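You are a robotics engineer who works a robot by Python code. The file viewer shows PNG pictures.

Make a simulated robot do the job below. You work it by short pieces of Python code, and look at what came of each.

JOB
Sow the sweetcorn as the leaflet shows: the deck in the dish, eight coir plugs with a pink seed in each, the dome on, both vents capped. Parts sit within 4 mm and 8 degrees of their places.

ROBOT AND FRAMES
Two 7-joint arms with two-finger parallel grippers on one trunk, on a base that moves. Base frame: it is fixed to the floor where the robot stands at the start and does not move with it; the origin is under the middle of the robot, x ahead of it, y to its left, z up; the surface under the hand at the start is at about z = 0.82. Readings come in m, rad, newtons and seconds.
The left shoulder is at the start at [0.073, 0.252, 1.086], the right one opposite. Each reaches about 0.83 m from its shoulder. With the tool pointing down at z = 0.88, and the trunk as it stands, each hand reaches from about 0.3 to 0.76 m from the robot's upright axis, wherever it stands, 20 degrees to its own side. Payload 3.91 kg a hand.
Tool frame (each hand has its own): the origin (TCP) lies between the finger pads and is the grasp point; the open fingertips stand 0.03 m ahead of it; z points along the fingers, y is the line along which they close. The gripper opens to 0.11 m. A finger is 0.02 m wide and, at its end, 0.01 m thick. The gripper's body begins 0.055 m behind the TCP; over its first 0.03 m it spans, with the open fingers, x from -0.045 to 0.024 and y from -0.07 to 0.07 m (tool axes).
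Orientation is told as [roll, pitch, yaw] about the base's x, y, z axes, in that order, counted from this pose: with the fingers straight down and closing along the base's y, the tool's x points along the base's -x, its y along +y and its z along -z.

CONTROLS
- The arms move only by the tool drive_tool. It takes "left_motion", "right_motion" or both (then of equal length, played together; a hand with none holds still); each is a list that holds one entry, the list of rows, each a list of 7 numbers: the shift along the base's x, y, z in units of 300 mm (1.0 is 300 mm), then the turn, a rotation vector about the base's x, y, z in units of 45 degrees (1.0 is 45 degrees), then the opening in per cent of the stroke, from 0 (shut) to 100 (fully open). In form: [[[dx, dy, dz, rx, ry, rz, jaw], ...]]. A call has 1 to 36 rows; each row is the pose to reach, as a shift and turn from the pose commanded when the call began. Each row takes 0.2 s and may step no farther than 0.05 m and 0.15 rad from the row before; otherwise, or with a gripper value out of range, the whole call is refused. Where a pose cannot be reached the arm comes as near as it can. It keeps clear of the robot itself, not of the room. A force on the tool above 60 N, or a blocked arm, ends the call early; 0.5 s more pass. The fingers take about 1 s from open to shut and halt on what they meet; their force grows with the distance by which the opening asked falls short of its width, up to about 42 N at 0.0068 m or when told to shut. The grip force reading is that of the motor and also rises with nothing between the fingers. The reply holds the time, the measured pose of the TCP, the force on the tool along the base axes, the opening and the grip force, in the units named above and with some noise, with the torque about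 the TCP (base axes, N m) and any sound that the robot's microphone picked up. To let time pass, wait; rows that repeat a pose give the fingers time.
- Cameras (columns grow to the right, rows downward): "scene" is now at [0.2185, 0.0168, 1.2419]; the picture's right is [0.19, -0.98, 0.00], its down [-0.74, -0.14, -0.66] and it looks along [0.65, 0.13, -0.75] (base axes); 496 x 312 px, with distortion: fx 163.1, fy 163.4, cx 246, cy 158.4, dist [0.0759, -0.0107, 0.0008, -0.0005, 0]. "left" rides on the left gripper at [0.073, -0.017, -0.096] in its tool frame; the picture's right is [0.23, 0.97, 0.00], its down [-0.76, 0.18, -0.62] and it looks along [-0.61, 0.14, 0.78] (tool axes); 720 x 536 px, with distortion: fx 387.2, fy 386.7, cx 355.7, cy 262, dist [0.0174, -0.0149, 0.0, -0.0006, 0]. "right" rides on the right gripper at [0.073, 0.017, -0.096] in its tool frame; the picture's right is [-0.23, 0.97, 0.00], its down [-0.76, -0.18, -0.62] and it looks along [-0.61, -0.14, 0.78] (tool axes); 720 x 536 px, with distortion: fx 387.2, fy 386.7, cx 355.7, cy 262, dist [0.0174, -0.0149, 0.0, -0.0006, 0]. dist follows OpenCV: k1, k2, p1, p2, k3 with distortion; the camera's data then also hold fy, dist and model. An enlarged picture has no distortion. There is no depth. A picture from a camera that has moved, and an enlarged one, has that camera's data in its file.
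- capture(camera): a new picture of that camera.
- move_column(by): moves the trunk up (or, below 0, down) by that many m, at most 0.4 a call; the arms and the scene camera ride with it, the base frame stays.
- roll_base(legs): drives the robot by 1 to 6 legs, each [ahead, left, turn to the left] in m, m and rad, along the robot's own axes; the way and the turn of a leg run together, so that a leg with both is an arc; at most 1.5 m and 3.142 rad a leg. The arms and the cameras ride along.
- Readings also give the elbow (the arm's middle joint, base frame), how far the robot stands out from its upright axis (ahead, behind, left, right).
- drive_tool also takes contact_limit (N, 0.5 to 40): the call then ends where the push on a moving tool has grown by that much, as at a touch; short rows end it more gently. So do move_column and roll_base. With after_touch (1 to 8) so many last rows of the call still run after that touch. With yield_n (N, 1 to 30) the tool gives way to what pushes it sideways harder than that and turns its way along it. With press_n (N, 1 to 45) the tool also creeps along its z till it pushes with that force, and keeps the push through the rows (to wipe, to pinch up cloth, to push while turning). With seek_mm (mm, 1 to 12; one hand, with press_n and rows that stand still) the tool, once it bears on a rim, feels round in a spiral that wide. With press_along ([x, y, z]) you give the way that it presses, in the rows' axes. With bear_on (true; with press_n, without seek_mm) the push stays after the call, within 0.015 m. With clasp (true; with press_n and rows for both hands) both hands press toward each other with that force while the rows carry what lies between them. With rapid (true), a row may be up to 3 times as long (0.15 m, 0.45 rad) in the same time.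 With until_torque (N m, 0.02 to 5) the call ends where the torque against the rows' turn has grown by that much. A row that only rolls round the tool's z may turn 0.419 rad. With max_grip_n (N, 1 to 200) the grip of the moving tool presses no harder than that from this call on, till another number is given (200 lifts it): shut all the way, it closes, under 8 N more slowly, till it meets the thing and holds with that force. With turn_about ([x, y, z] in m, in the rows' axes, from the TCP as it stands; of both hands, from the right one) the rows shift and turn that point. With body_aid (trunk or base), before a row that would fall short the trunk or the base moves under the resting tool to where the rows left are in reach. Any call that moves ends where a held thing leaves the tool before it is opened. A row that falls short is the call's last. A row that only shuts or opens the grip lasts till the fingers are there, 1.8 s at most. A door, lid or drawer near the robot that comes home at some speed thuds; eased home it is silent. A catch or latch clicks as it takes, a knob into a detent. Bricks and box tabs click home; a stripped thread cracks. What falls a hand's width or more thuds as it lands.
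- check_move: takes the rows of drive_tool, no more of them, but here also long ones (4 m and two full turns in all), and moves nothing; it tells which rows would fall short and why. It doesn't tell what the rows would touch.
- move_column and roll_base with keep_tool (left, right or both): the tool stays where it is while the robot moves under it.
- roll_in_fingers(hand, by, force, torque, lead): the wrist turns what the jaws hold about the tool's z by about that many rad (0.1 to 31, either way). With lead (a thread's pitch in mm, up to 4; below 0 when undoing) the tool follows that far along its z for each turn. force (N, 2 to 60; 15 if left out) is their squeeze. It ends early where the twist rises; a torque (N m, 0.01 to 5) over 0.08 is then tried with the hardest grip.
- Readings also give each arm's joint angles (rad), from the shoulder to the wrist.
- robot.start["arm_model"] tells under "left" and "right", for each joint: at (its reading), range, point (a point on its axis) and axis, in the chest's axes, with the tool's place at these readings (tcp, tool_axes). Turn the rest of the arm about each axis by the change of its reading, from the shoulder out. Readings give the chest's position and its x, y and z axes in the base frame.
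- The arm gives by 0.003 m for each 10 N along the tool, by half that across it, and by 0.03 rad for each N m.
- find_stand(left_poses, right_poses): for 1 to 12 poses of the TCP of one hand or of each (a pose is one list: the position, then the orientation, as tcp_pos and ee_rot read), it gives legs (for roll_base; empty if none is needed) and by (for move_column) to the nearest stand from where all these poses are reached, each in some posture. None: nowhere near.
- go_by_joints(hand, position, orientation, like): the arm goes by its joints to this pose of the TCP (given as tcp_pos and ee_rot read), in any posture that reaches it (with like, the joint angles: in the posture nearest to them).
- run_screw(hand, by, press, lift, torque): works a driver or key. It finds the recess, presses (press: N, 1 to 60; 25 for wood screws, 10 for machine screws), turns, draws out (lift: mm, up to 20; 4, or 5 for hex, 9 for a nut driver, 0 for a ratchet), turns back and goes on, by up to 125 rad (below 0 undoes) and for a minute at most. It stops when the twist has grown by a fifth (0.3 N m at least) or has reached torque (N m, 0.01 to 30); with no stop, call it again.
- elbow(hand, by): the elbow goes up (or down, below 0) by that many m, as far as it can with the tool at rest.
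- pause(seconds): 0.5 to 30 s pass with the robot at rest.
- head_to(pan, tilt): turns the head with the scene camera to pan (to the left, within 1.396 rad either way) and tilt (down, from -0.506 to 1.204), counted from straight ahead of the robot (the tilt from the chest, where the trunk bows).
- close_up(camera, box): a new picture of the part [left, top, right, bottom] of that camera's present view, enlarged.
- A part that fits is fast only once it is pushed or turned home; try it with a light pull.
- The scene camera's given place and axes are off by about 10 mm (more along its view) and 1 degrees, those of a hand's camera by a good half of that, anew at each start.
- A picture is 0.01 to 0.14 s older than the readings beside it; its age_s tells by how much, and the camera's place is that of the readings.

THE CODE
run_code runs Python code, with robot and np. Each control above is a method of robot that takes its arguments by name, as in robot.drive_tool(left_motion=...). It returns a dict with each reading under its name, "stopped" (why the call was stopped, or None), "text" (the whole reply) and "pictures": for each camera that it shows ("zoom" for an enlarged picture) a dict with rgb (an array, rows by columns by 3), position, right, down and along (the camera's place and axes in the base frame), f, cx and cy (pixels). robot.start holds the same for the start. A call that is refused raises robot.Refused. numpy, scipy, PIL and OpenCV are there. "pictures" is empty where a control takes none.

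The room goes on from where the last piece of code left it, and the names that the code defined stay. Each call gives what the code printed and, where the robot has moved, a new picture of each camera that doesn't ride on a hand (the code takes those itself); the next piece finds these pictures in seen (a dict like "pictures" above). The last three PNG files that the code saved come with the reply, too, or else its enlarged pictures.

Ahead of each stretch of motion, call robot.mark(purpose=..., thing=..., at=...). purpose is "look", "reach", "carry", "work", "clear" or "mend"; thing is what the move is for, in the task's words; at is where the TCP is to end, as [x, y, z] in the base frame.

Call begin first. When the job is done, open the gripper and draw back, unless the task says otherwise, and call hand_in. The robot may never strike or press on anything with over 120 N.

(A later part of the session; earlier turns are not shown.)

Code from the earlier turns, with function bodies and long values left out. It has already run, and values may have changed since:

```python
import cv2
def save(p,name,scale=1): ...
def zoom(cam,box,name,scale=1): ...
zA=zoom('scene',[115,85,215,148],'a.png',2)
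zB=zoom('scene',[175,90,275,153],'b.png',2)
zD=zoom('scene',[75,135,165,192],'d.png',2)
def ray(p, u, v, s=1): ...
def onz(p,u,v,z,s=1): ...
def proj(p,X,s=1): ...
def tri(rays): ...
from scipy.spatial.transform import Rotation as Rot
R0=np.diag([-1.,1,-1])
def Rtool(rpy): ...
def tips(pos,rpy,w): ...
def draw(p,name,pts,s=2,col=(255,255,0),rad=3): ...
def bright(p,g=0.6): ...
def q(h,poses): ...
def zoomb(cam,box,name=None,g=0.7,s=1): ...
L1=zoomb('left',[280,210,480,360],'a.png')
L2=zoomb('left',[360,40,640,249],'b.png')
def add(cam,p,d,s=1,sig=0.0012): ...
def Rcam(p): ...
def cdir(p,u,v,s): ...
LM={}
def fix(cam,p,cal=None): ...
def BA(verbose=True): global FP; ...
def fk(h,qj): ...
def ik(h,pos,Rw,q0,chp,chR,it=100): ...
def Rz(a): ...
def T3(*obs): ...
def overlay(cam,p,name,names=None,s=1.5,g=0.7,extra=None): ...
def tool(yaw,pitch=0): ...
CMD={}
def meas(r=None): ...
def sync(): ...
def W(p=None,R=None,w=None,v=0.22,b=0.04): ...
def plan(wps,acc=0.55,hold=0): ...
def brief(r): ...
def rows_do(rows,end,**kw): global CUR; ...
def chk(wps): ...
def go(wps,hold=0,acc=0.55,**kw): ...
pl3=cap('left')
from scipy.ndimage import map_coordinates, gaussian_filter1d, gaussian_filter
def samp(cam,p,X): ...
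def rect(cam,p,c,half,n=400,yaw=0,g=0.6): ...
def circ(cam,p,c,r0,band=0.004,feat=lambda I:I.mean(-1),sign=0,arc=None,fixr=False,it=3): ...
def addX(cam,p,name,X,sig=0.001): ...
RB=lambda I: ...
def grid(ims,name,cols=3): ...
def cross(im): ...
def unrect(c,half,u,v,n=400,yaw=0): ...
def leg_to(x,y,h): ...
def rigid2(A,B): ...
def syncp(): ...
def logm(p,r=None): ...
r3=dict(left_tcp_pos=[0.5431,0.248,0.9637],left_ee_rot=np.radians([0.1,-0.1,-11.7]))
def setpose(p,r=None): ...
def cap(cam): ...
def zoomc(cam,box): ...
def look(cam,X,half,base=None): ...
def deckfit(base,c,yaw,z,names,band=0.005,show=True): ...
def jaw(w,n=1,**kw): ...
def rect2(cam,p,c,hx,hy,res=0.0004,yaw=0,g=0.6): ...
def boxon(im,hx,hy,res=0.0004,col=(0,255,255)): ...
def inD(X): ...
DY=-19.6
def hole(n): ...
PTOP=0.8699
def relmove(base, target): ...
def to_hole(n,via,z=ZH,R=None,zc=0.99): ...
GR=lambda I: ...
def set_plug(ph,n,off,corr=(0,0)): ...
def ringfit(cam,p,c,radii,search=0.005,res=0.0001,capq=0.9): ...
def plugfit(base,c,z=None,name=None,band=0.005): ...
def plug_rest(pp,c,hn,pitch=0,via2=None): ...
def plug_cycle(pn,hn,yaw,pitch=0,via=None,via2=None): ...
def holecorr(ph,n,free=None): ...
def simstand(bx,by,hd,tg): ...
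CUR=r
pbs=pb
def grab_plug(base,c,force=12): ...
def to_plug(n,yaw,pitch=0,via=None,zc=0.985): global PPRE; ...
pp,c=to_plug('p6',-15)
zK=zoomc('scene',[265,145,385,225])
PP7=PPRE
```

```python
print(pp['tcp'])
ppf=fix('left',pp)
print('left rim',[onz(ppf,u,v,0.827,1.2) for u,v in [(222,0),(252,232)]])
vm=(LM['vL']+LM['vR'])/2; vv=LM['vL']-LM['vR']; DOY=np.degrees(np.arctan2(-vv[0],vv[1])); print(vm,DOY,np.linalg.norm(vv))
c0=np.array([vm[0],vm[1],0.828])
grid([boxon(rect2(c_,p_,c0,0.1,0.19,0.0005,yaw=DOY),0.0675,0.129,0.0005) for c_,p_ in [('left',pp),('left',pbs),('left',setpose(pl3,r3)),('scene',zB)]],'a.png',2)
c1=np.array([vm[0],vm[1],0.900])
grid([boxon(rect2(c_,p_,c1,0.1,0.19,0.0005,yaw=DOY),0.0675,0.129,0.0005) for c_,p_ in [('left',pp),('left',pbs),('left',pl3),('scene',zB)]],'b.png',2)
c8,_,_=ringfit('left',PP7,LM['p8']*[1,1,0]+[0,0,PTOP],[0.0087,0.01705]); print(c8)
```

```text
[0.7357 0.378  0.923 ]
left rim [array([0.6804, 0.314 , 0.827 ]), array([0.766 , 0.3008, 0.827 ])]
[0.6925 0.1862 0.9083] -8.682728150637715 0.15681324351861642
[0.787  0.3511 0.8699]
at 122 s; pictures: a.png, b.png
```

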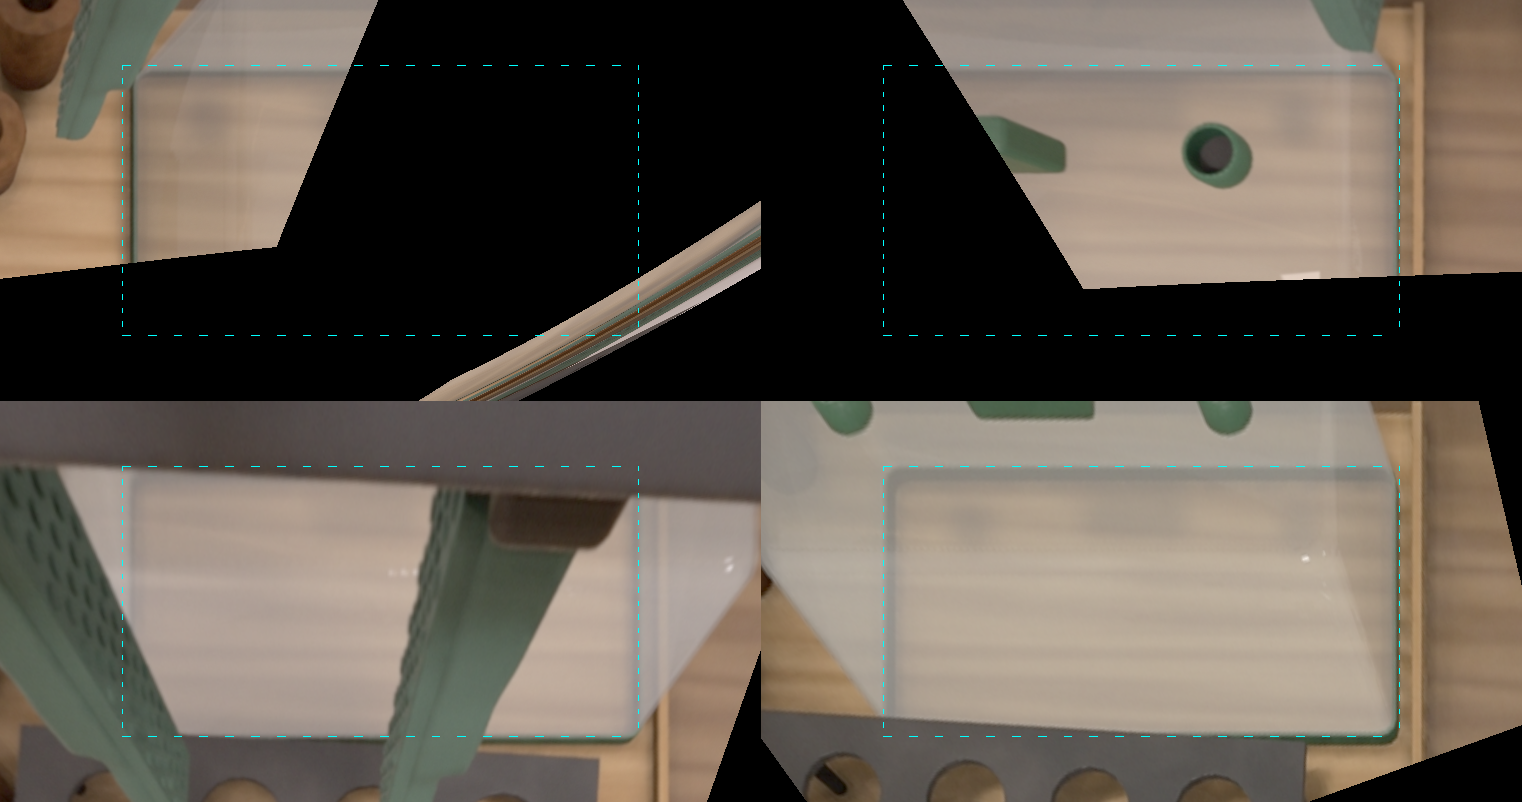

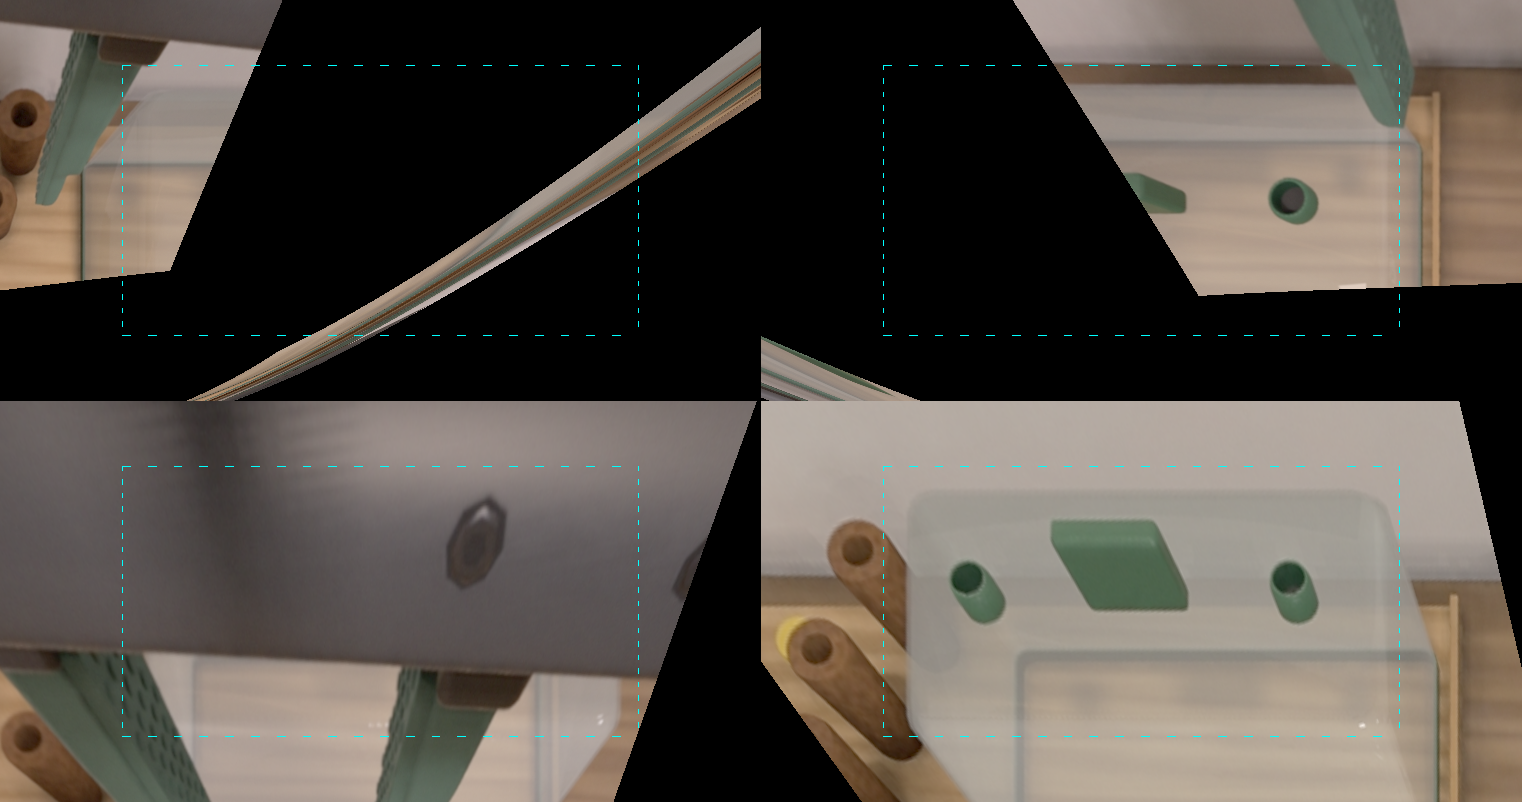

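```python
LM['p8']=np.array([0.7875,0.351,PTOP])
plug_cycle('p8','hN1',-9,pitch=-9); overlay('left',PPRE,'c.png',['p8','vL'],s=1.2); PP8=PPRE
```

```text
t 125.9 tcp [0.784, 0.35, 0.924] rpy [ 0.1 -8.9 -9.2] F [0.2, 0.2, 0.0] M [0.03, 0.04, 0.01] w 0.0509 g 0.0 
  q [-0.726, 0.869, 1.639, 1.389, 1.285, -1.682, 0.105] elbow [0.4574, 0.4055, 1.0382] chest [0.0318, 0.0593, 1.1073] stopped None
  ! left joints allow a turn about the tool's z of: [3.142, -2.967]
 plug [0.7896 0.3494 0.8699] score 0.94 0.16 in tool [0.0028 0.0002 0.0543]
t 127.0 tcp [0.787, 0.3508, 0.8897] rpy [ 0.1 -8.9 -9.2] F [-0.1, 0.1, -0.7] M [0.03, -0.01, -0.02] w 0.0509 g 0.2 
  q [-0.698, 0.86, 1.539, 1.37, 1.279, -1.6, 0.098] elbow [0.4555, 0.4026, 1.029] chest [0.0318, 0.0596, 1.1082] stopped None
  ! left joints allow a turn about the tool's z of: [3.142, -3.142]
 plug [0.7881 0.3503 0.8699] score 0.86 0.14 in tool [ 0.0019 -0.0003  0.0197]
t 128.4 tcp [0.787, 0.3508, 0.8897] rpy [ 0.1 -8.9 -9.2] F [-0.2, 0.1, -0.1] M [-0.01, 0.0, 0.0] w 0.0348 g 11.5 
  q [-0.698, 0.859, 1.541, 1.372, 1.279, -1.6, 0.098] elbow [0.4555, 0.4026, 1.029] chest [0.0318, 0.0596, 1.1082] stopped None
  ! left joints allow a turn about the tool's z of: [3.142, -3.142]
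 plug [0.7883 0.3505 0.8699] score 0.83 0.22 in tool [ 0.0018 -0.0002  0.0198]
t 132.4 tcp [0.6224, -0.1359, 0.9284] rpy [  0.   -9.  -19.4] F [-0.1, 0.0, 0.4] M [0.01, 0.03, -0.02] w 0.0347 g 11.1 
  q [-0.84, 1.719, 1.395, 1.925, 1.456, -1.557, 1.354] elbow [0.6028, 0.1828, 1.1093] chest [0.0318, 0.0596, 1.1087] stopped None
  ! left joints allow a turn about the tool's z of: [4.363, -1.571]
 plug [ 0.6238 -0.1365  0.9086] score 0.81 0.23 in tool [ 0.0016 -0.0001  0.0198]
 hole hN1 [ 0.0002 -0.0005  0.    ] 1.0
t 133.6 tcp [0.6238, -0.1336, 0.8905] rpy [  0.1  -9.  -19.5] F [0.3, 0.2, 0.7] M [0.01, -0.02, -0.02] w 0.0347 g 11.2 
  q [-0.885, 1.716, 1.33, 1.929, 1.41, -1.457, 1.37] elbow [0.6031, 0.1858, 1.1035] chest [0.0319, 0.0596, 1.1087] stopped None
  ! left joints allow a turn about the tool's z of: [4.363, -1.571]
 plug [ 0.6252 -0.1341  0.8707] score 0.95 0.26 in tool [ 0.0016 -0.0001  0.0198]
 in hand [-0.0001  0.0001  0.    ] vs hole [0.0017 0.001  0.0154]
t 134.1 tcp [0.6238, -0.1334, 0.8904] rpy [  0.2  -9.1 -19.3] F [0.7, 0.7, -0.3] M [0.02, -0.02, -0.01] w 0.0439 g 0.1 
  q [-0.885, 1.716, 1.33, 1.929, 1.41, -1.457, 1.37] elbow [0.6031, 0.1858, 1.1035] chest [0.0318, 0.0596, 1.1087] stopped None
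  ! left joints allow a turn about the tool's z of: [4.363, -1.571]
 plug [ 0.6256 -0.1337  0.8699] score 0.99 0.24 in tool [0.0014 0.0003 0.0205]
 released vs hole [0.0021 0.0014 0.0146] 0.0087
at 134 s; pictures: scene, a.png, b.png, c.png
```

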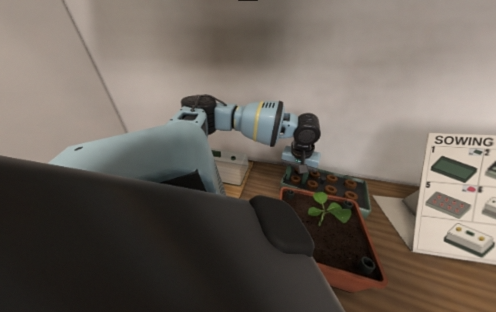

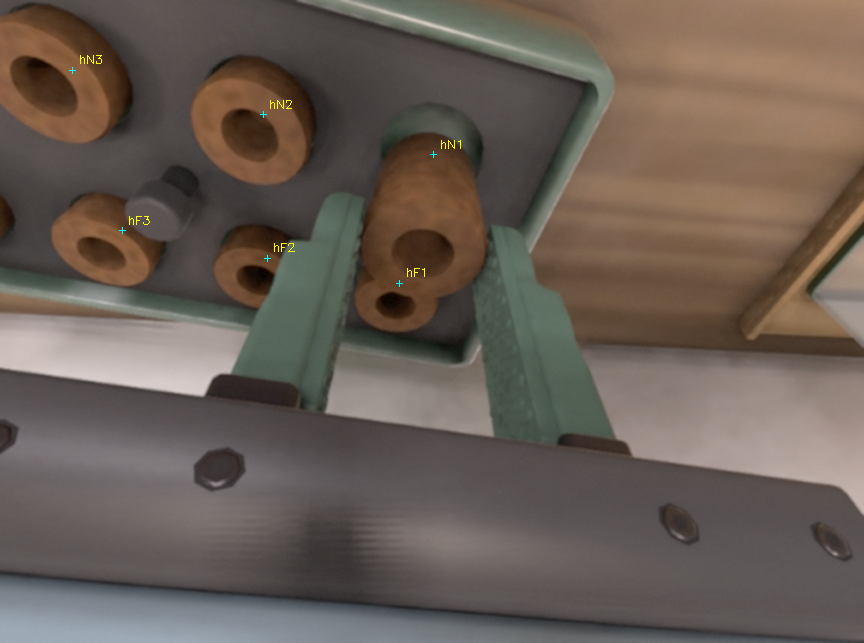

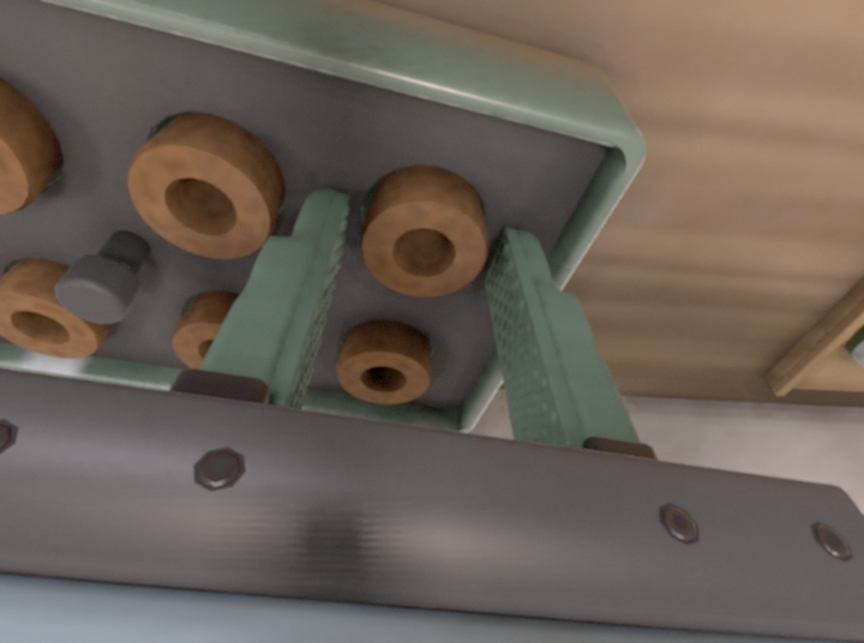

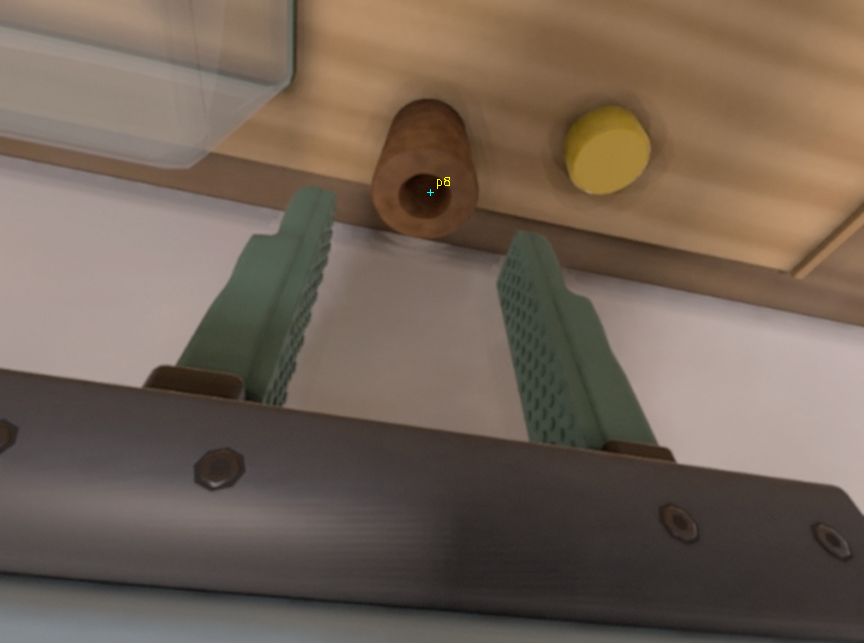

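```python
SEEDS=['sA1','sA2','sA3','sB1','sB2','sB3','sC','sD']
for n in SEEDS: print(n,LM[n])
ims=[cross(rect('left',L1 if n=='sD' else L2,LM[n],0.015,300,g=0.8)) for n in SEEDS]+[cross(rect('scene',zA if n=='sD' else zD,LM[n],0.015,300,g=0.8)) for n in SEEDS]
grid(ims,'a.png',4)
Lf=fix('left',L2); Df=fix('scene',zD)
print('rail end top',T3(('left',L2,167,124,1),('scene',zD,617,453,2)),T3(('left',L2,161,145,1),('scene',zD,637,434,2)))
```

```text
sA1 [0.4957 0.5415 0.8381]
sA2 [0.4891 0.4973 0.8381]
sA3 [0.4755 0.4069 0.8381]
sB1 [0.4514 0.5481 0.8381]
sB2 [0.438  0.4597 0.8381]
sB3 [0.4313 0.4136 0.8381]
sC [0.4354 0.3562 0.8295]
sD [0.6243 0.4775 0.8294]
rail end top (array([0.4242, 0.3922, 0.8349]), [0.0006182777063179094, 0.0006182777063179948]) (array([0.4317, 0.3928, 0.8329]), [0.00027804930672067907, 0.00027804930672072704])
at 134 s; pictures: a.png
```

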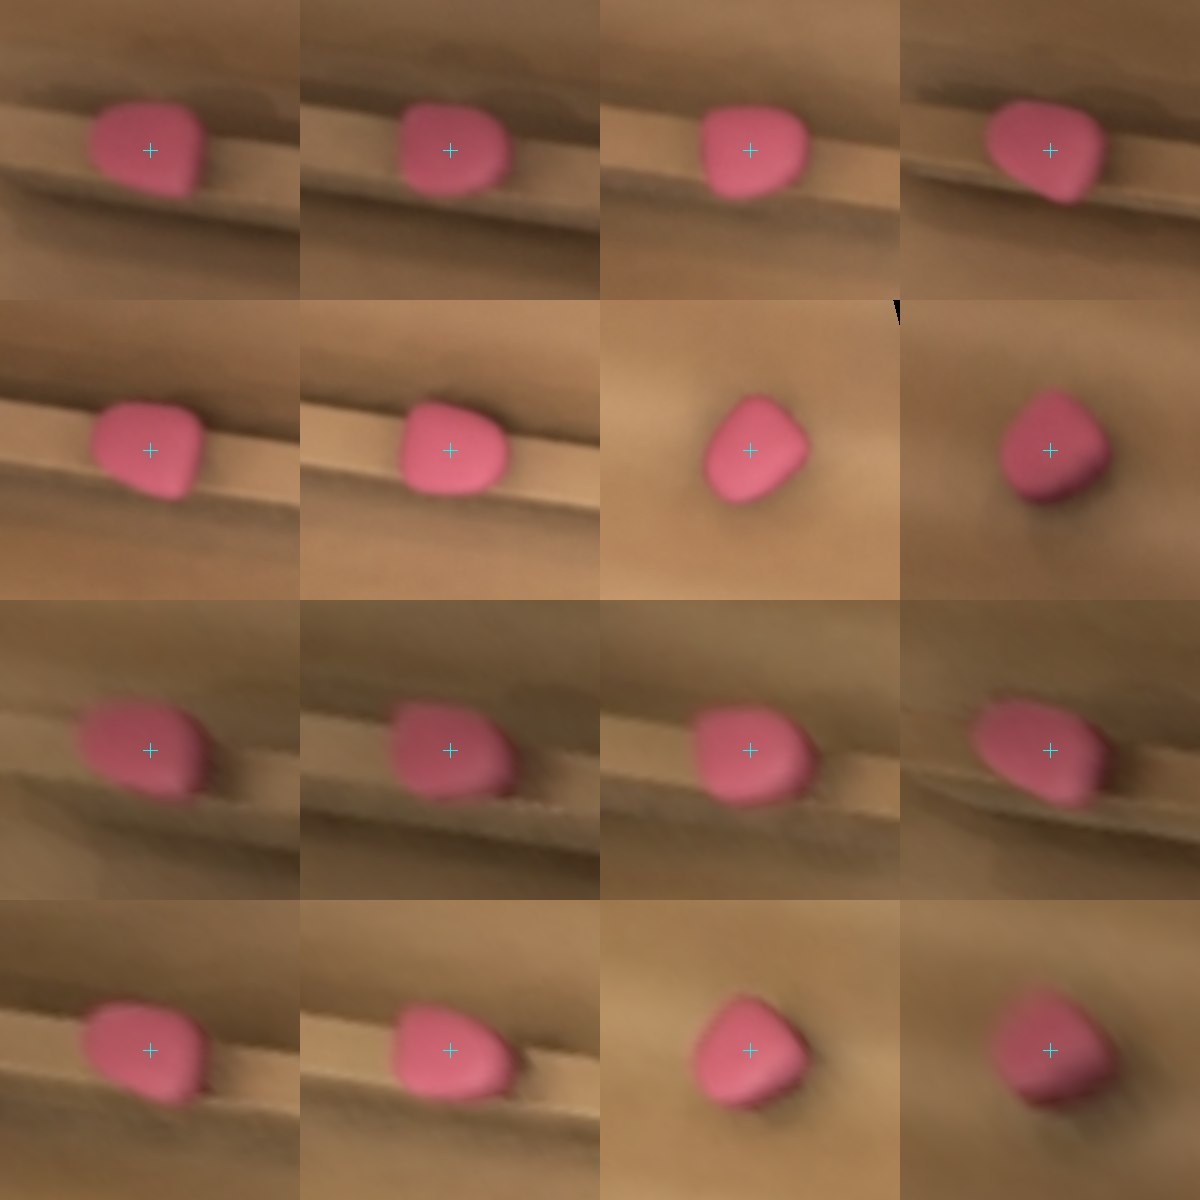

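```python
def seedfit(base,c,half=0.012):
    c=np.array(c,float); zz=look('left',c,0.016,base); res=0.0001
    a=np.arange(-half,half,res); A,B=np.meshgrid(a,a,indexing='ij')
    I=np.nan_to_num(samp('left',zz,c+np.stack([A,B,0*A],-1)),nan=1)+1
    m=((I[...,0]/I[...,1]>1.45)&(I[...,2]/I[...,1]>0.98)&(I[...,0]>45)).astype('uint8')
    m=cv2.morphologyEx(m,cv2.MORPH_OPEN,np.ones((5,5))); n,lab,stt,cen=cv2.connectedComponentsWithStats(m)
    if n<2: return None,0,zz,None
    k=1+stt[1:,4].argmax(); mm=lab==k; pts=np.stack([A[mm],B[mm]],1)
    return c+[*pts.mean(0),0],mm.sum()*res*res*1e6,zz,pts-pts.mean(0)
def to_seed(n,yaw,z=0.892):
    P=LM[n]; p0=CMD['p']; robot.mark(purpose='reach',thing='pink seed',at=[P[0],P[1],0.865])
    go([W([p0[0],p0[1],0.975],b=0.05),W([0.615,0.2,0.98],tool((DY+yaw)/2),b=0.2),W([P[0],P[1],0.945],tool(yaw),w=0.022,b=0.045),W([P[0],P[1],z],v=0.15)])
    b=cap('left'); c,area,zz,pts=seedfit(b,P)
    print(' seed',c,'area',round(area),'in tool',None if c is None else b['Rt'].T@(c-b['tcp']))
    return b,c,area,zz
b,c,area,zz=to_seed('sA3',81)
overlay('left',b,'a.png',SEEDS,s=1.2); grid([cross(rect('left',zz,c,0.015,600,yaw=81,g=0.8))],'b.png',1)
```

```text
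t 138.6 tcp [0.4746, 0.4063, 0.8912] rpy [-0.1  0.3 80.9] F [-0.2, 0.3, 0.2] M [-0.03, 0.02, -0.01] w 0.0232 g 0.0 
  q [-0.815, -0.017, 1.66, 2.22, 1.438, -1.775, 1.644] elbow [0.1766, 0.4434, 1.0221] chest [0.0317, 0.0593, 1.1062] stopped None
  ! left joints allow a turn about the tool's z of: [4.538, -1.396]
 seed [0.475  0.4079 0.8381] area 82 in tool [-0.0019 -0.0001  0.0531]
at 139 s; pictures: scene, a.png, b.png
```

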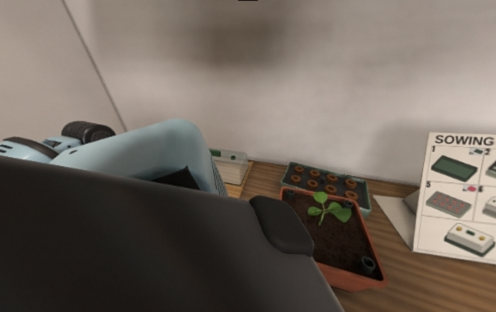

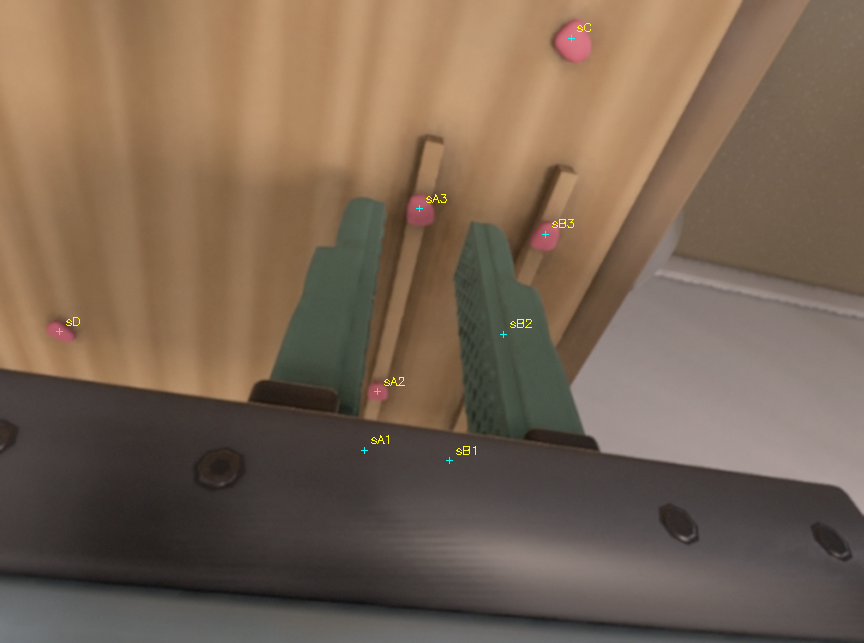

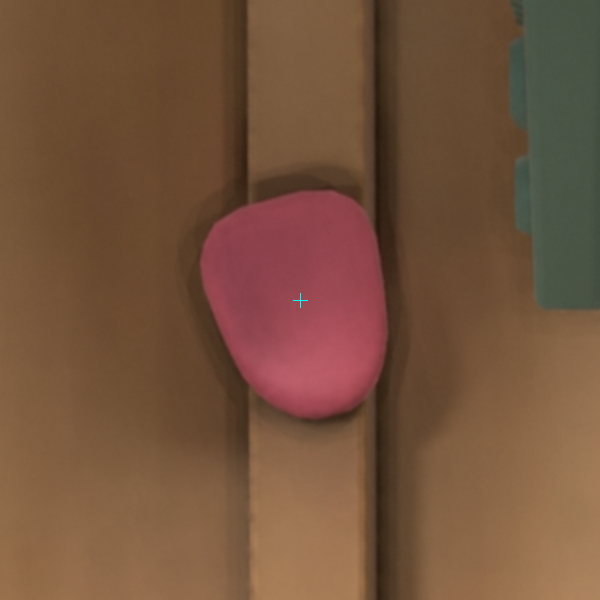

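```python
SOFF=0.0272   # seed centre along the tool's z
def seed_down(b,c,dz=0):
    tgt=np.array([c[0],c[1],c[2]+SOFF+dz]); t=relmove(b,tgt)
    t[2]=0.5*(t[2]+tgt[2]+0.0008)
    go([W([t[0],t[1],t[2]+0.012],v=0.08,b=0.008),W(t,v=0.05)])
    b=cap('left'); c1,area,zz,pts=seedfit(b,c); off=b['Rt'].T@(c1-b['tcp']); print(' seed',c1,round(area),'in tool',off)
    return b,c1,off,zz
b,c1,off,zz=seed_down(b,c); save(bright(zz),'a.png')
assert abs(off[0])<0.003 and abs(off[1])<0.0012
jaw(0.0,max_grip_n=6)
b=cap('left'); c2,area,zz,pts=seedfit(b,c1); print(b['Rt'].T@(c2-b['tcp']),area); save(bright(zz),'b.png')
```

```text
t 139.7 tcp [0.4754, 0.407, 0.8661] rpy [-0.1  0.3 80.9] F [0.4, -0.2, -0.1] M [-0.02, 0.01, 0.01] w 0.0226 g 0.0 
  q [-0.782, -0.03, 1.595, 2.206, 1.37, -1.738, 1.62] elbow [0.171, 0.4409, 1.0099] chest [0.0317, 0.0593, 1.1062] stopped None
  ! left joints allow a turn about the tool's z of: [4.538, -1.396]
 seed [0.4758 0.4071 0.8381] 76 in tool [-0.0003 -0.0004  0.028 ]
t 141.3 tcp [0.4755, 0.4069, 0.8662] rpy [-0.1  0.3 80.9] F [-0.7, -0.2, -0.2] M [0.01, 0.0, 0.01] w 0.0077 g 20.9 
  q [-0.782, -0.03, 1.595, 2.208, 1.37, -1.738, 1.62] elbow [0.171, 0.4409, 1.0099] chest [0.0317, 0.0593, 1.1062] stopped None
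  ! left joints allow a turn about the tool's z of: [4.538, -1.396]
[-0.0065  0.0009  0.0281] 44.63
at 141 s; pictures: scene, a.png, b.png
```

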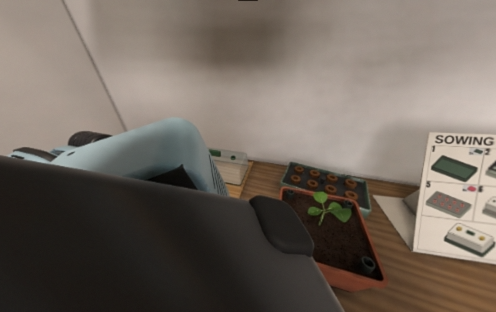

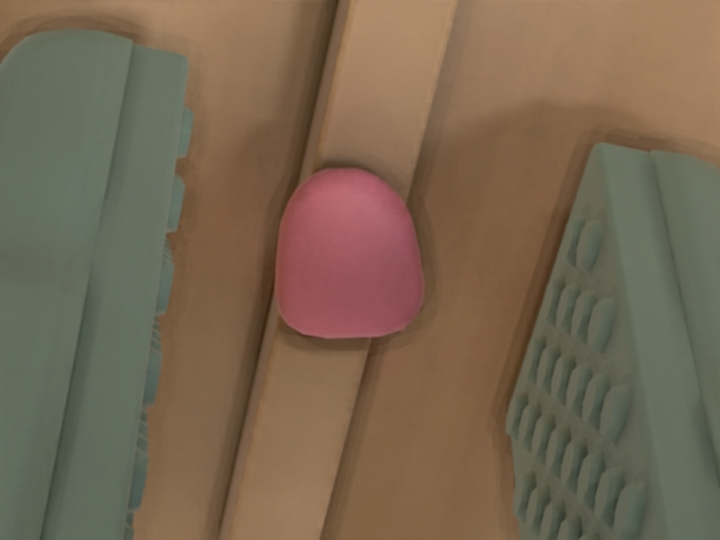

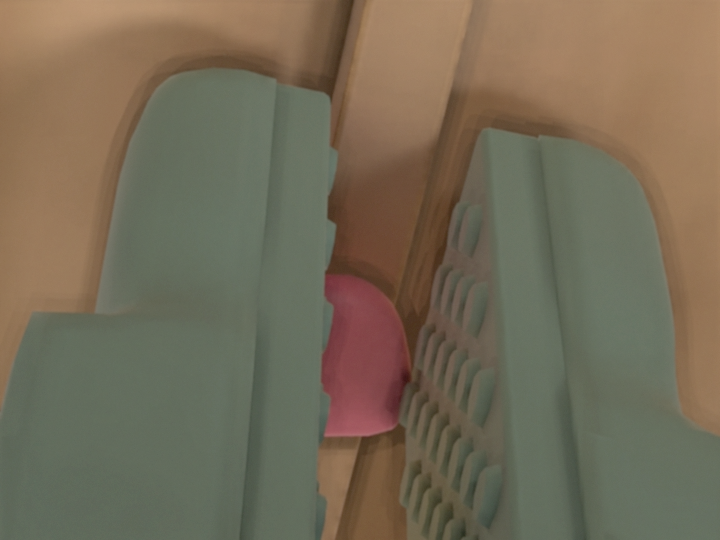

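```python
print(CUR['text'])
b=cap('left'); z1=look('left',c2,0.02,b); save(bright(z1),'a.png',1.5)
grid([cross(rect('left',z1,[b['tcp'][0],b['tcp'][1],0.8381],0.02,800,yaw=81,g=0.7))],'b.png',1)
```

```text
clock: 141.3
left_tcp_pos: [0.4755, 0.4069, 0.8662]
left_ee_rot: [-0.001, 0.005, 1.412]
left_ft_force: [-0.7, -0.2, -0.2]
left_mean force: [0.28, -0.16, 0.19]
left_moment: [0.01, 0.0, 0.01]
left_width: 0.0077
left_grip_force: 20.9
left_joint angles: [-0.782, -0.03, 1.595, 2.208, 1.37, -1.738, 1.62]
left_elbow: [0.171, 0.4409, 1.0099]
right_tcp_pos: [0.1056, -0.3127, 1.15]
right_ee_rot: [0.0, 0.0, -1.195]
right_ft_force: [-0.5, 0.5, 0.6]
right_mean force: [-0.09, 0.04, -0.04]
right_moment: [0.04, -0.01, 0.01]
right_width: 0.11
right_grip_force: 0.1
right_joint angles: [2.393, 0.349, -1.183, 1.698, -1.197, 1.998, -1.651]
right_elbow: [-0.1653, -0.3666, 1.2017]
left joints allow a turn about the tool's z of: [4.538, -1.396]
trunk travel left (down, up): [-0.362, 0.153]
robot x, y, heading: [0.0129, 0.1114, -1.197]
stands out: [0.477, 0.327, 0.602, 0.41]
chest position: [0.0317, 0.0593, 1.1062]
chest axes: [[0.319, -0.8051, -0.5001], [0.9297, 0.3683, 0.0], [0.1842, -0.4649, 0.866]]
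head pan, tilt: [1.299, 0.6]
at 141 s; pictures: a.png, b.png
```

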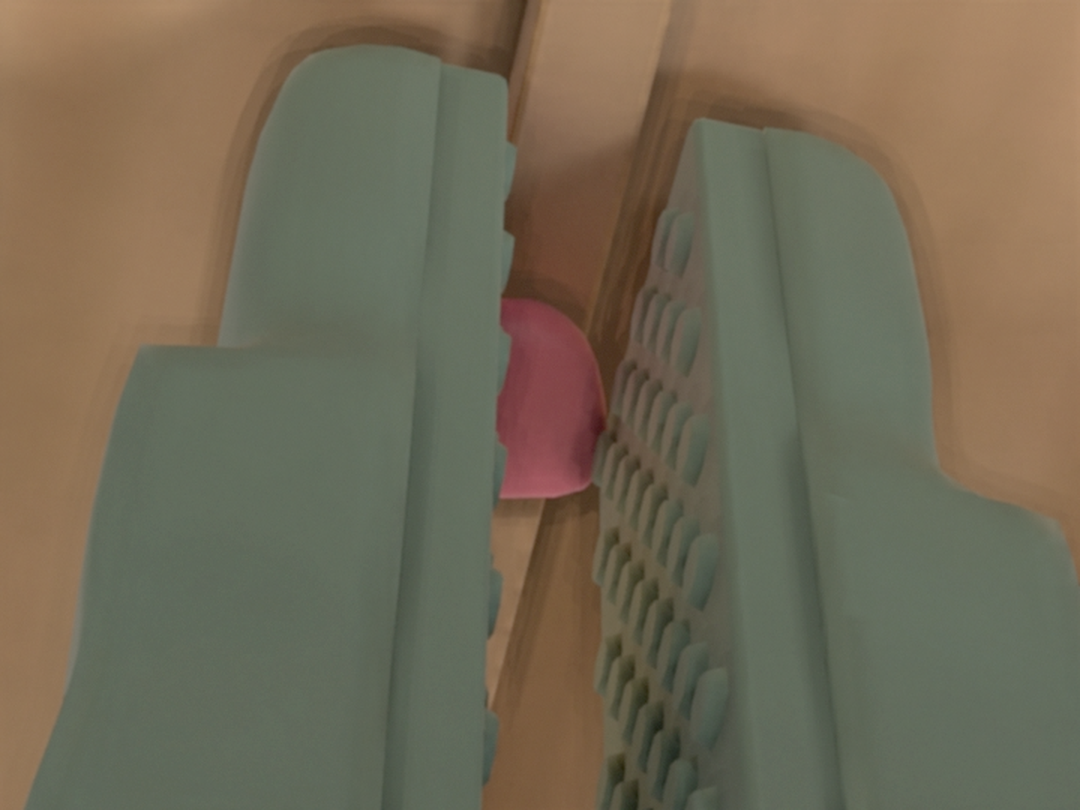

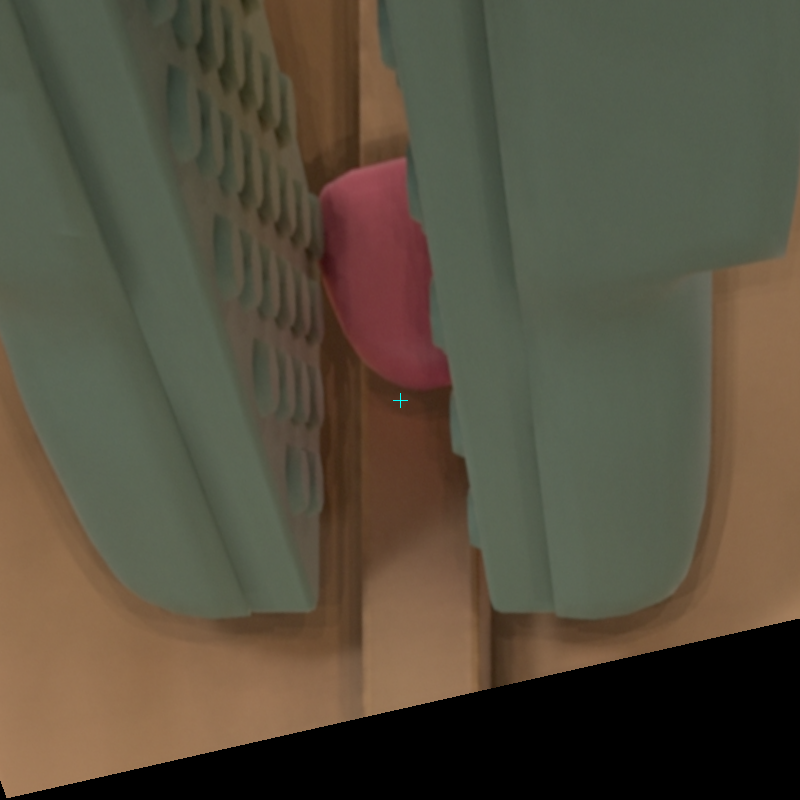

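```python
robot.mark(purpose='mend',thing='pink seed',at=[0.4765,0.414,0.865])
t=CMD['p']+CMD['R']@np.array([-0.0075,-0.0003,0.0012])
rows_do([[0,0,0,0,0,0,0.016/0.11*100]],(CMD['p'],CMD['R'],0.016))
go([W(t,v=0.04)])
b=cap('left'); c1,area,zz,pts=seedfit(b,[b['tcp'][0],b['tcp'][1],0.8381]); off=b['Rt'].T@(c1-b['tcp']); print(' seed',c1,round(area),'in tool',off); save(bright(zz),'a.png')
print('extent across',np.ptp(pts@(b['Rt'][:2,1])))
```

```text
t 141.9 tcp [0.4755, 0.4069, 0.8662] rpy [-0.1  0.3 80.9] F [-0.2, -0.3, -0.2] M [0.02, 0.01, -0.01] w 0.0163 g 0.0 
  q [-0.782, -0.03, 1.595, 2.208, 1.37, -1.738, 1.62] elbow [0.171, 0.4409, 1.0099] chest [0.0317, 0.0593, 1.1062] stopped None
  ! left joints allow a turn about the tool's z of: [4.538, -1.396]
t 142.7 tcp [0.4772, 0.416, 0.8636] rpy [ 0.1  0.3 80.9] F [0.1, -0.6, -0.3] M [0.0, 0.02, 0.02] w 0.0163 g 0.1 
  q [-0.784, -0.028, 1.593, 2.18, 1.365, -1.733, 1.595] elbow [0.1728, 0.442, 1.0105] chest [0.0317, 0.0593, 1.1062] stopped None
  ! left joints allow a turn about the tool's z of: [4.538, -1.396]
 seed [0.4766 0.4146 0.8381] 71 in tool [0.0014 0.0003 0.0255]
extent across 0.00828732100932067
at 143 s; pictures: scene, a.png
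```

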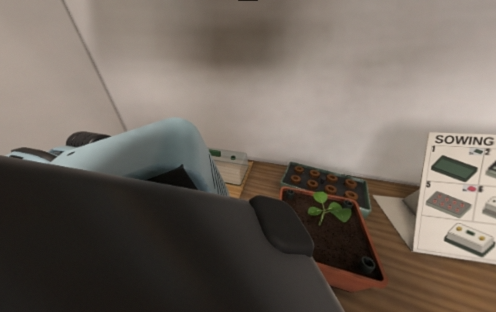

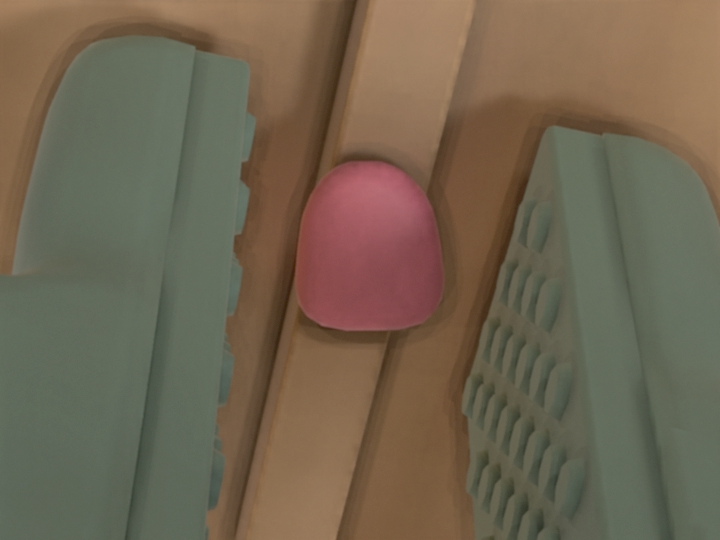

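```python
jaw(0.0073)
b=cap('left'); c2,area,zz,pts=seedfit(b,c1); print(b['Rt'].T@(c2-b['tcp']),area); save(bright(zz),'b.png')
```

```text
t 143.5 tcp [0.4771, 0.4163, 0.8638] rpy [ 0.1  0.3 80.9] F [-0.2, 0.2, 0.2] M [0.01, 0.02, 0.0] w 0.0091 g 0.1 
  q [-0.784, -0.028, 1.593, 2.18, 1.365, -1.731, 1.593] elbow [0.1726, 0.445, 1.0113] chest [0.0317, 0.0593, 1.1062] stopped None
  ! left joints allow a turn about the tool's z of: [4.538, -1.396]
[ 0.0038 -0.0007  0.0257] 39.790000000000006
at 144 s; pictures: scene, b.png
```

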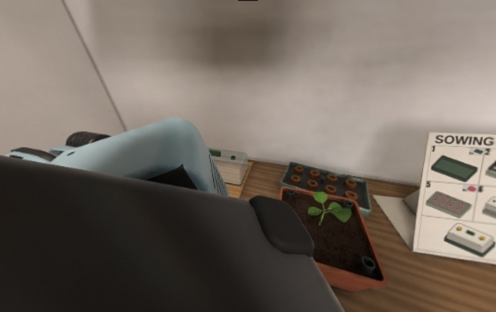

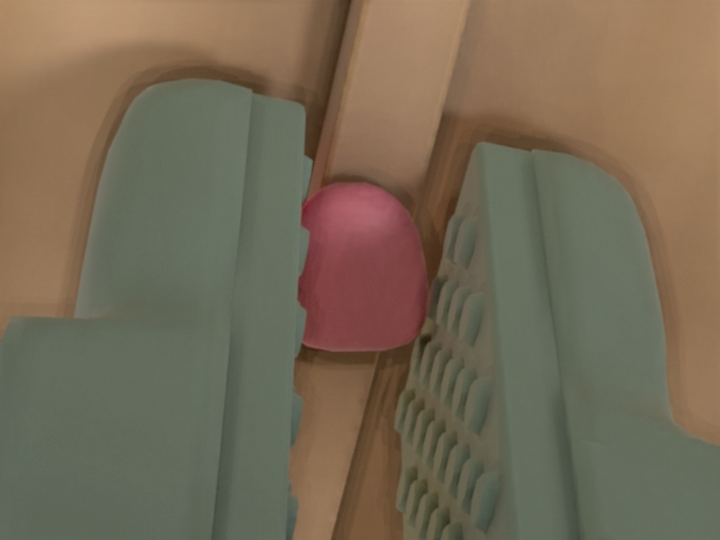

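```python
CUR=robot.pause(seconds=0.5); brief(CUR)
b=cap('left'); zz=look('left',c1,0.016,b); save(bright(zz),'b.png')
print(np.asarray(zz['rgb'])[[200,250,300,330],[360,360,360,400]],np.asarray(zz['rgb'])[[100,400,150],[400,330,430]])
```

```text
t 144.0 tcp [0.4771, 0.4162, 0.8638] rpy [ 0.1  0.3 80.9] F [-0.3, -0.4, -0.9] M [0.02, 0.01, 0.0] w 0.0091 g 0.0 
  q [-0.784, -0.028, 1.593, 2.18, 1.365, -1.731, 1.593] elbow [0.1726, 0.445, 1.0113] chest [0.0317, 0.0593, 1.1062] stopped None
[[125  49  56]
 [ 77  27  29]
 [ 71  24  24]
 [ 70  22  22]] [[108  72  48]
 [ 80  52  31]
 [ 61  40  26]]
at 144 s; pictures: scene, b.png
```

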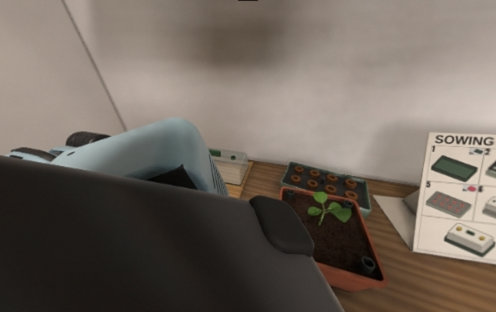

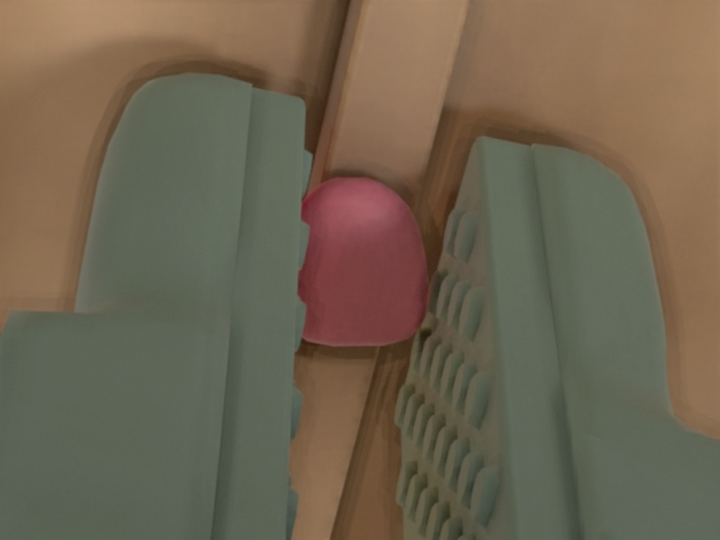

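```python
def seedfit(base,c,half=0.012):
    c=np.array(c,float); zz=look('left',c,0.016,base); res=0.0001
    a=np.arange(-half,half,res); A,B=np.meshgrid(a,a,indexing='ij')
    I=np.nan_to_num(samp('left',zz,c+np.stack([A,B,0*A],-1)),nan=1)+1
    I=gaussian_filter(I,(1,1,0))
    m=((I[...,0]/I[...,1]>1.6)&(I[...,2]/I[...,1]>0.86)&(I[...,0]>30)).astype('uint8')
    m=cv2.morphologyEx(m,cv2.MORPH_OPEN,np.ones((5,5))); n,lab,stt,cen=cv2.connectedComponentsWithStats(m)
    if n<2: return None,0,zz,None
    k=1+stt[1:,4].argmax(); mm=lab==k; pts=np.stack([A[mm],B[mm]],1)
    return c+[*pts.mean(0),0],mm.sum()*res*res*1e6,zz,pts-pts.mean(0)
jaw(0.0055)
b=cap('left'); c2,area,zz,pts=seedfit(b,c1); print(b['Rt'].T@(c2-b['tcp']),area); save(bright(zz),'b.png')
```

```text
t 144.6 tcp [0.4772, 0.4162, 0.8638] rpy [-0.1  0.3 80.9] F [0.6, 1.0, 0.6] M [-0.02, 0.02, 0.01] w 0.0076 g 24.7 
  q [-0.784, -0.028, 1.595, 2.18, 1.365, -1.731, 1.593] elbow [0.1726, 0.445, 1.0113] chest [0.0317, 0.0593, 1.1062] stopped None
  ! left joints allow a turn about the tool's z of: [4.538, -1.396]
[-0.0049  0.0008  0.0257] 53.71000000000001
at 145 s; pictures: scene, b.png
```

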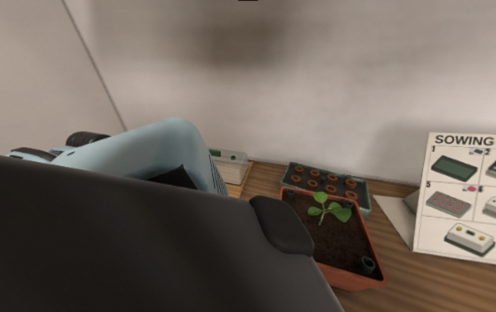

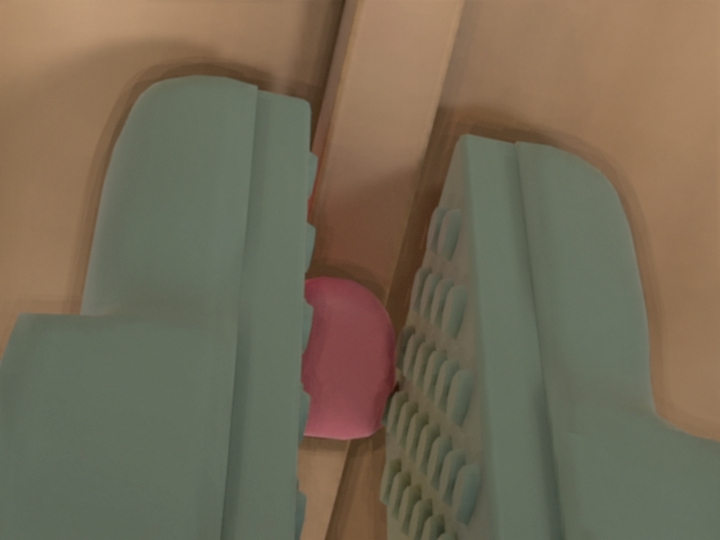

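```python
zb=zz
robot.mark(purpose='carry',thing='pink seed',at=list(hole('hF4')[:2])+[0.904])
go([W(CMD['p']+[0,0,0.025],v=0.06)])
TB=[295,143,405,225]
b=cap('left'); z2=zoomc('left',TB); save(bright(z2),'b.png'); 
c3,area,zz,pts=seedfit(b,b['tcp']+b['Rt']@np.array([-0.004,0,0.0257])); print(b['Rt'].T@(c3-b['tcp']),area); save(bright(zz),'a.png')
```

```text
t 145.6 tcp [0.4765, 0.417, 0.8885] rpy [ 0.1  0.3 80.9] F [0.4, 0.2, 0.7] M [-0.04, -0.02, 0.01] w 0.0076 g 24.8 
  q [-0.822, -0.017, 1.651, 2.189, 1.433, -1.761, 1.611] elbow [0.1754, 0.4481, 1.0259] chest [0.0317, 0.0592, 1.1062] stopped None
  ! left joints allow a turn about the tool's z of: [4.538, -1.396]
[-0.005   0.0008  0.0257] 53.35
at 146 s; pictures: scene, b.png, a.png
```

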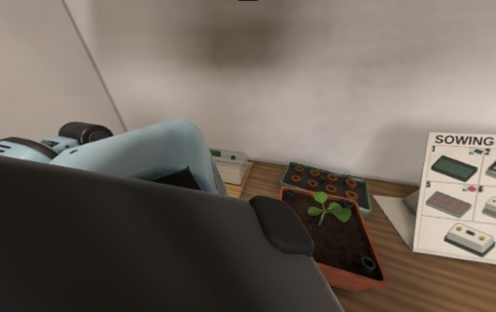

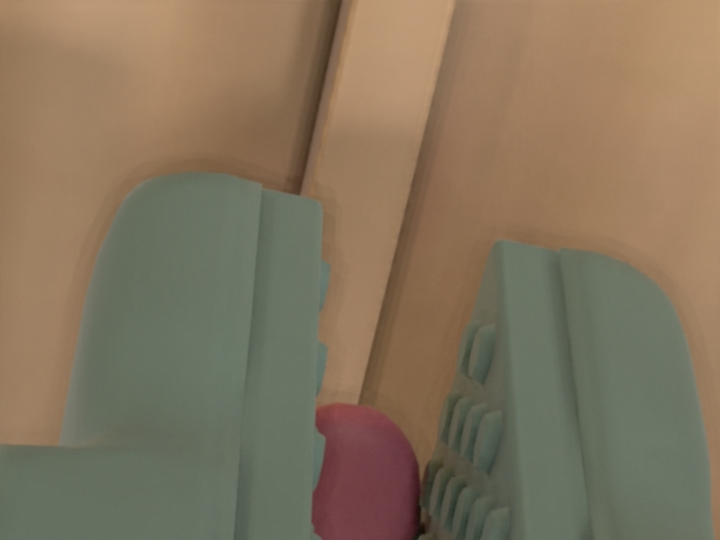

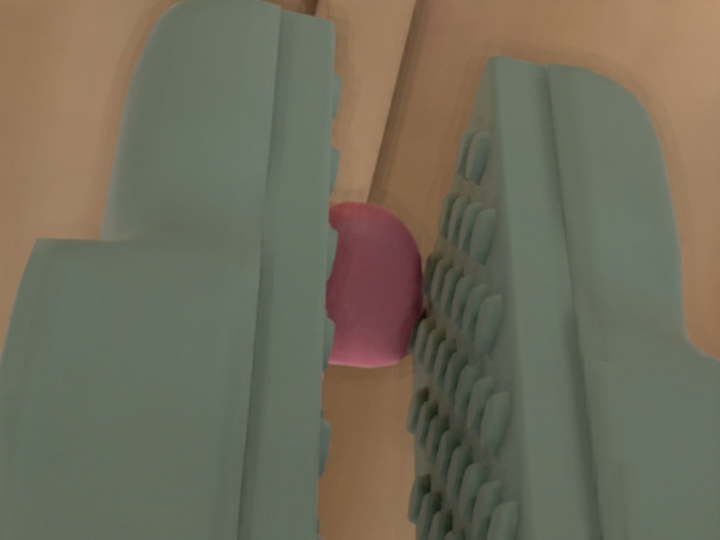

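```python
def seed_carry(hn,off,z=0.922,via=None):
    h=hole(hn); R=tool(DY); o=R@np.array([off[0],0,0]); t=np.array([h[0]-o[0],h[1]-o[1],z]); p0=CMD['p']
    yaw0=np.degrees(Rot.from_matrix(CMD['R']@R0.T).as_euler('xyz')[2])
    robot.mark(purpose='carry',thing='pink seed',at=[t[0],t[1],0.904])
    go([W([p0[0],p0[1],0.945],b=0.045),W([0.615,0.2,0.98],tool((DY+yaw0)/2),b=0.2),W([t[0],t[1],0.97],R,b=0.045),W(t,v=0.13)])
    b=cap('left')
    c3,area,zz,pts=seedfit(b,b['tcp']+b['Rt']@off)
    o2=None if c3 is None else b['Rt'].T@(c3-b['tcp']); print(' seed in tool',o2,round(area))
    cp,_,ok,zp=plugfit(b,[h[0],h[1],PTOP],band=0.004); print(' plug vs hole',cp-h)
    return b,o2,cp,ok,zp
SO=np.array([-0.005,0,0.0257])
b,o2,cp,ok,zp=seed_carry('hF4',SO)
im=cross(rect('left',zp,cp,0.025,600,yaw=DY))
for rr in (0.0087,0.0171): cv2.circle(im,(300,300),int(rr/0.025*300),(0,255,255),1)
grid([im],'a.png',1)
zs=look('scene',b['tcp']+[0,0,-0.03],0.05); save(bright(zs),'b.png',2)
```

```text
t 150.3 tcp [0.6206, -0.3195, 0.9211] rpy [  0.    0.  -19.6] F [-0.6, -0.5, 0.1] M [-0.02, 0.02, -0.01] w 0.0076 g 24.5 
  q [-0.927, 2.33, 1.396, 1.131, 1.682, -1.529, 1.162] elbow [0.5709, -0.0161, 1.1216] chest [0.0317, 0.0592, 1.1058] stopped None
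  ! left joints allow a turn about the tool's z of: [4.014, -1.745]
 seed in tool [-0.0049  0.0008  0.0257] 55
 plug [ 0.6216 -0.32    0.8699] score 0.39 0.19 in tool [-0.0011 -0.0002  0.0512]
 plug vs hole [-0.0036 -0.0001  0.0146]
at 150 s; pictures: scene, a.png, b.png
```

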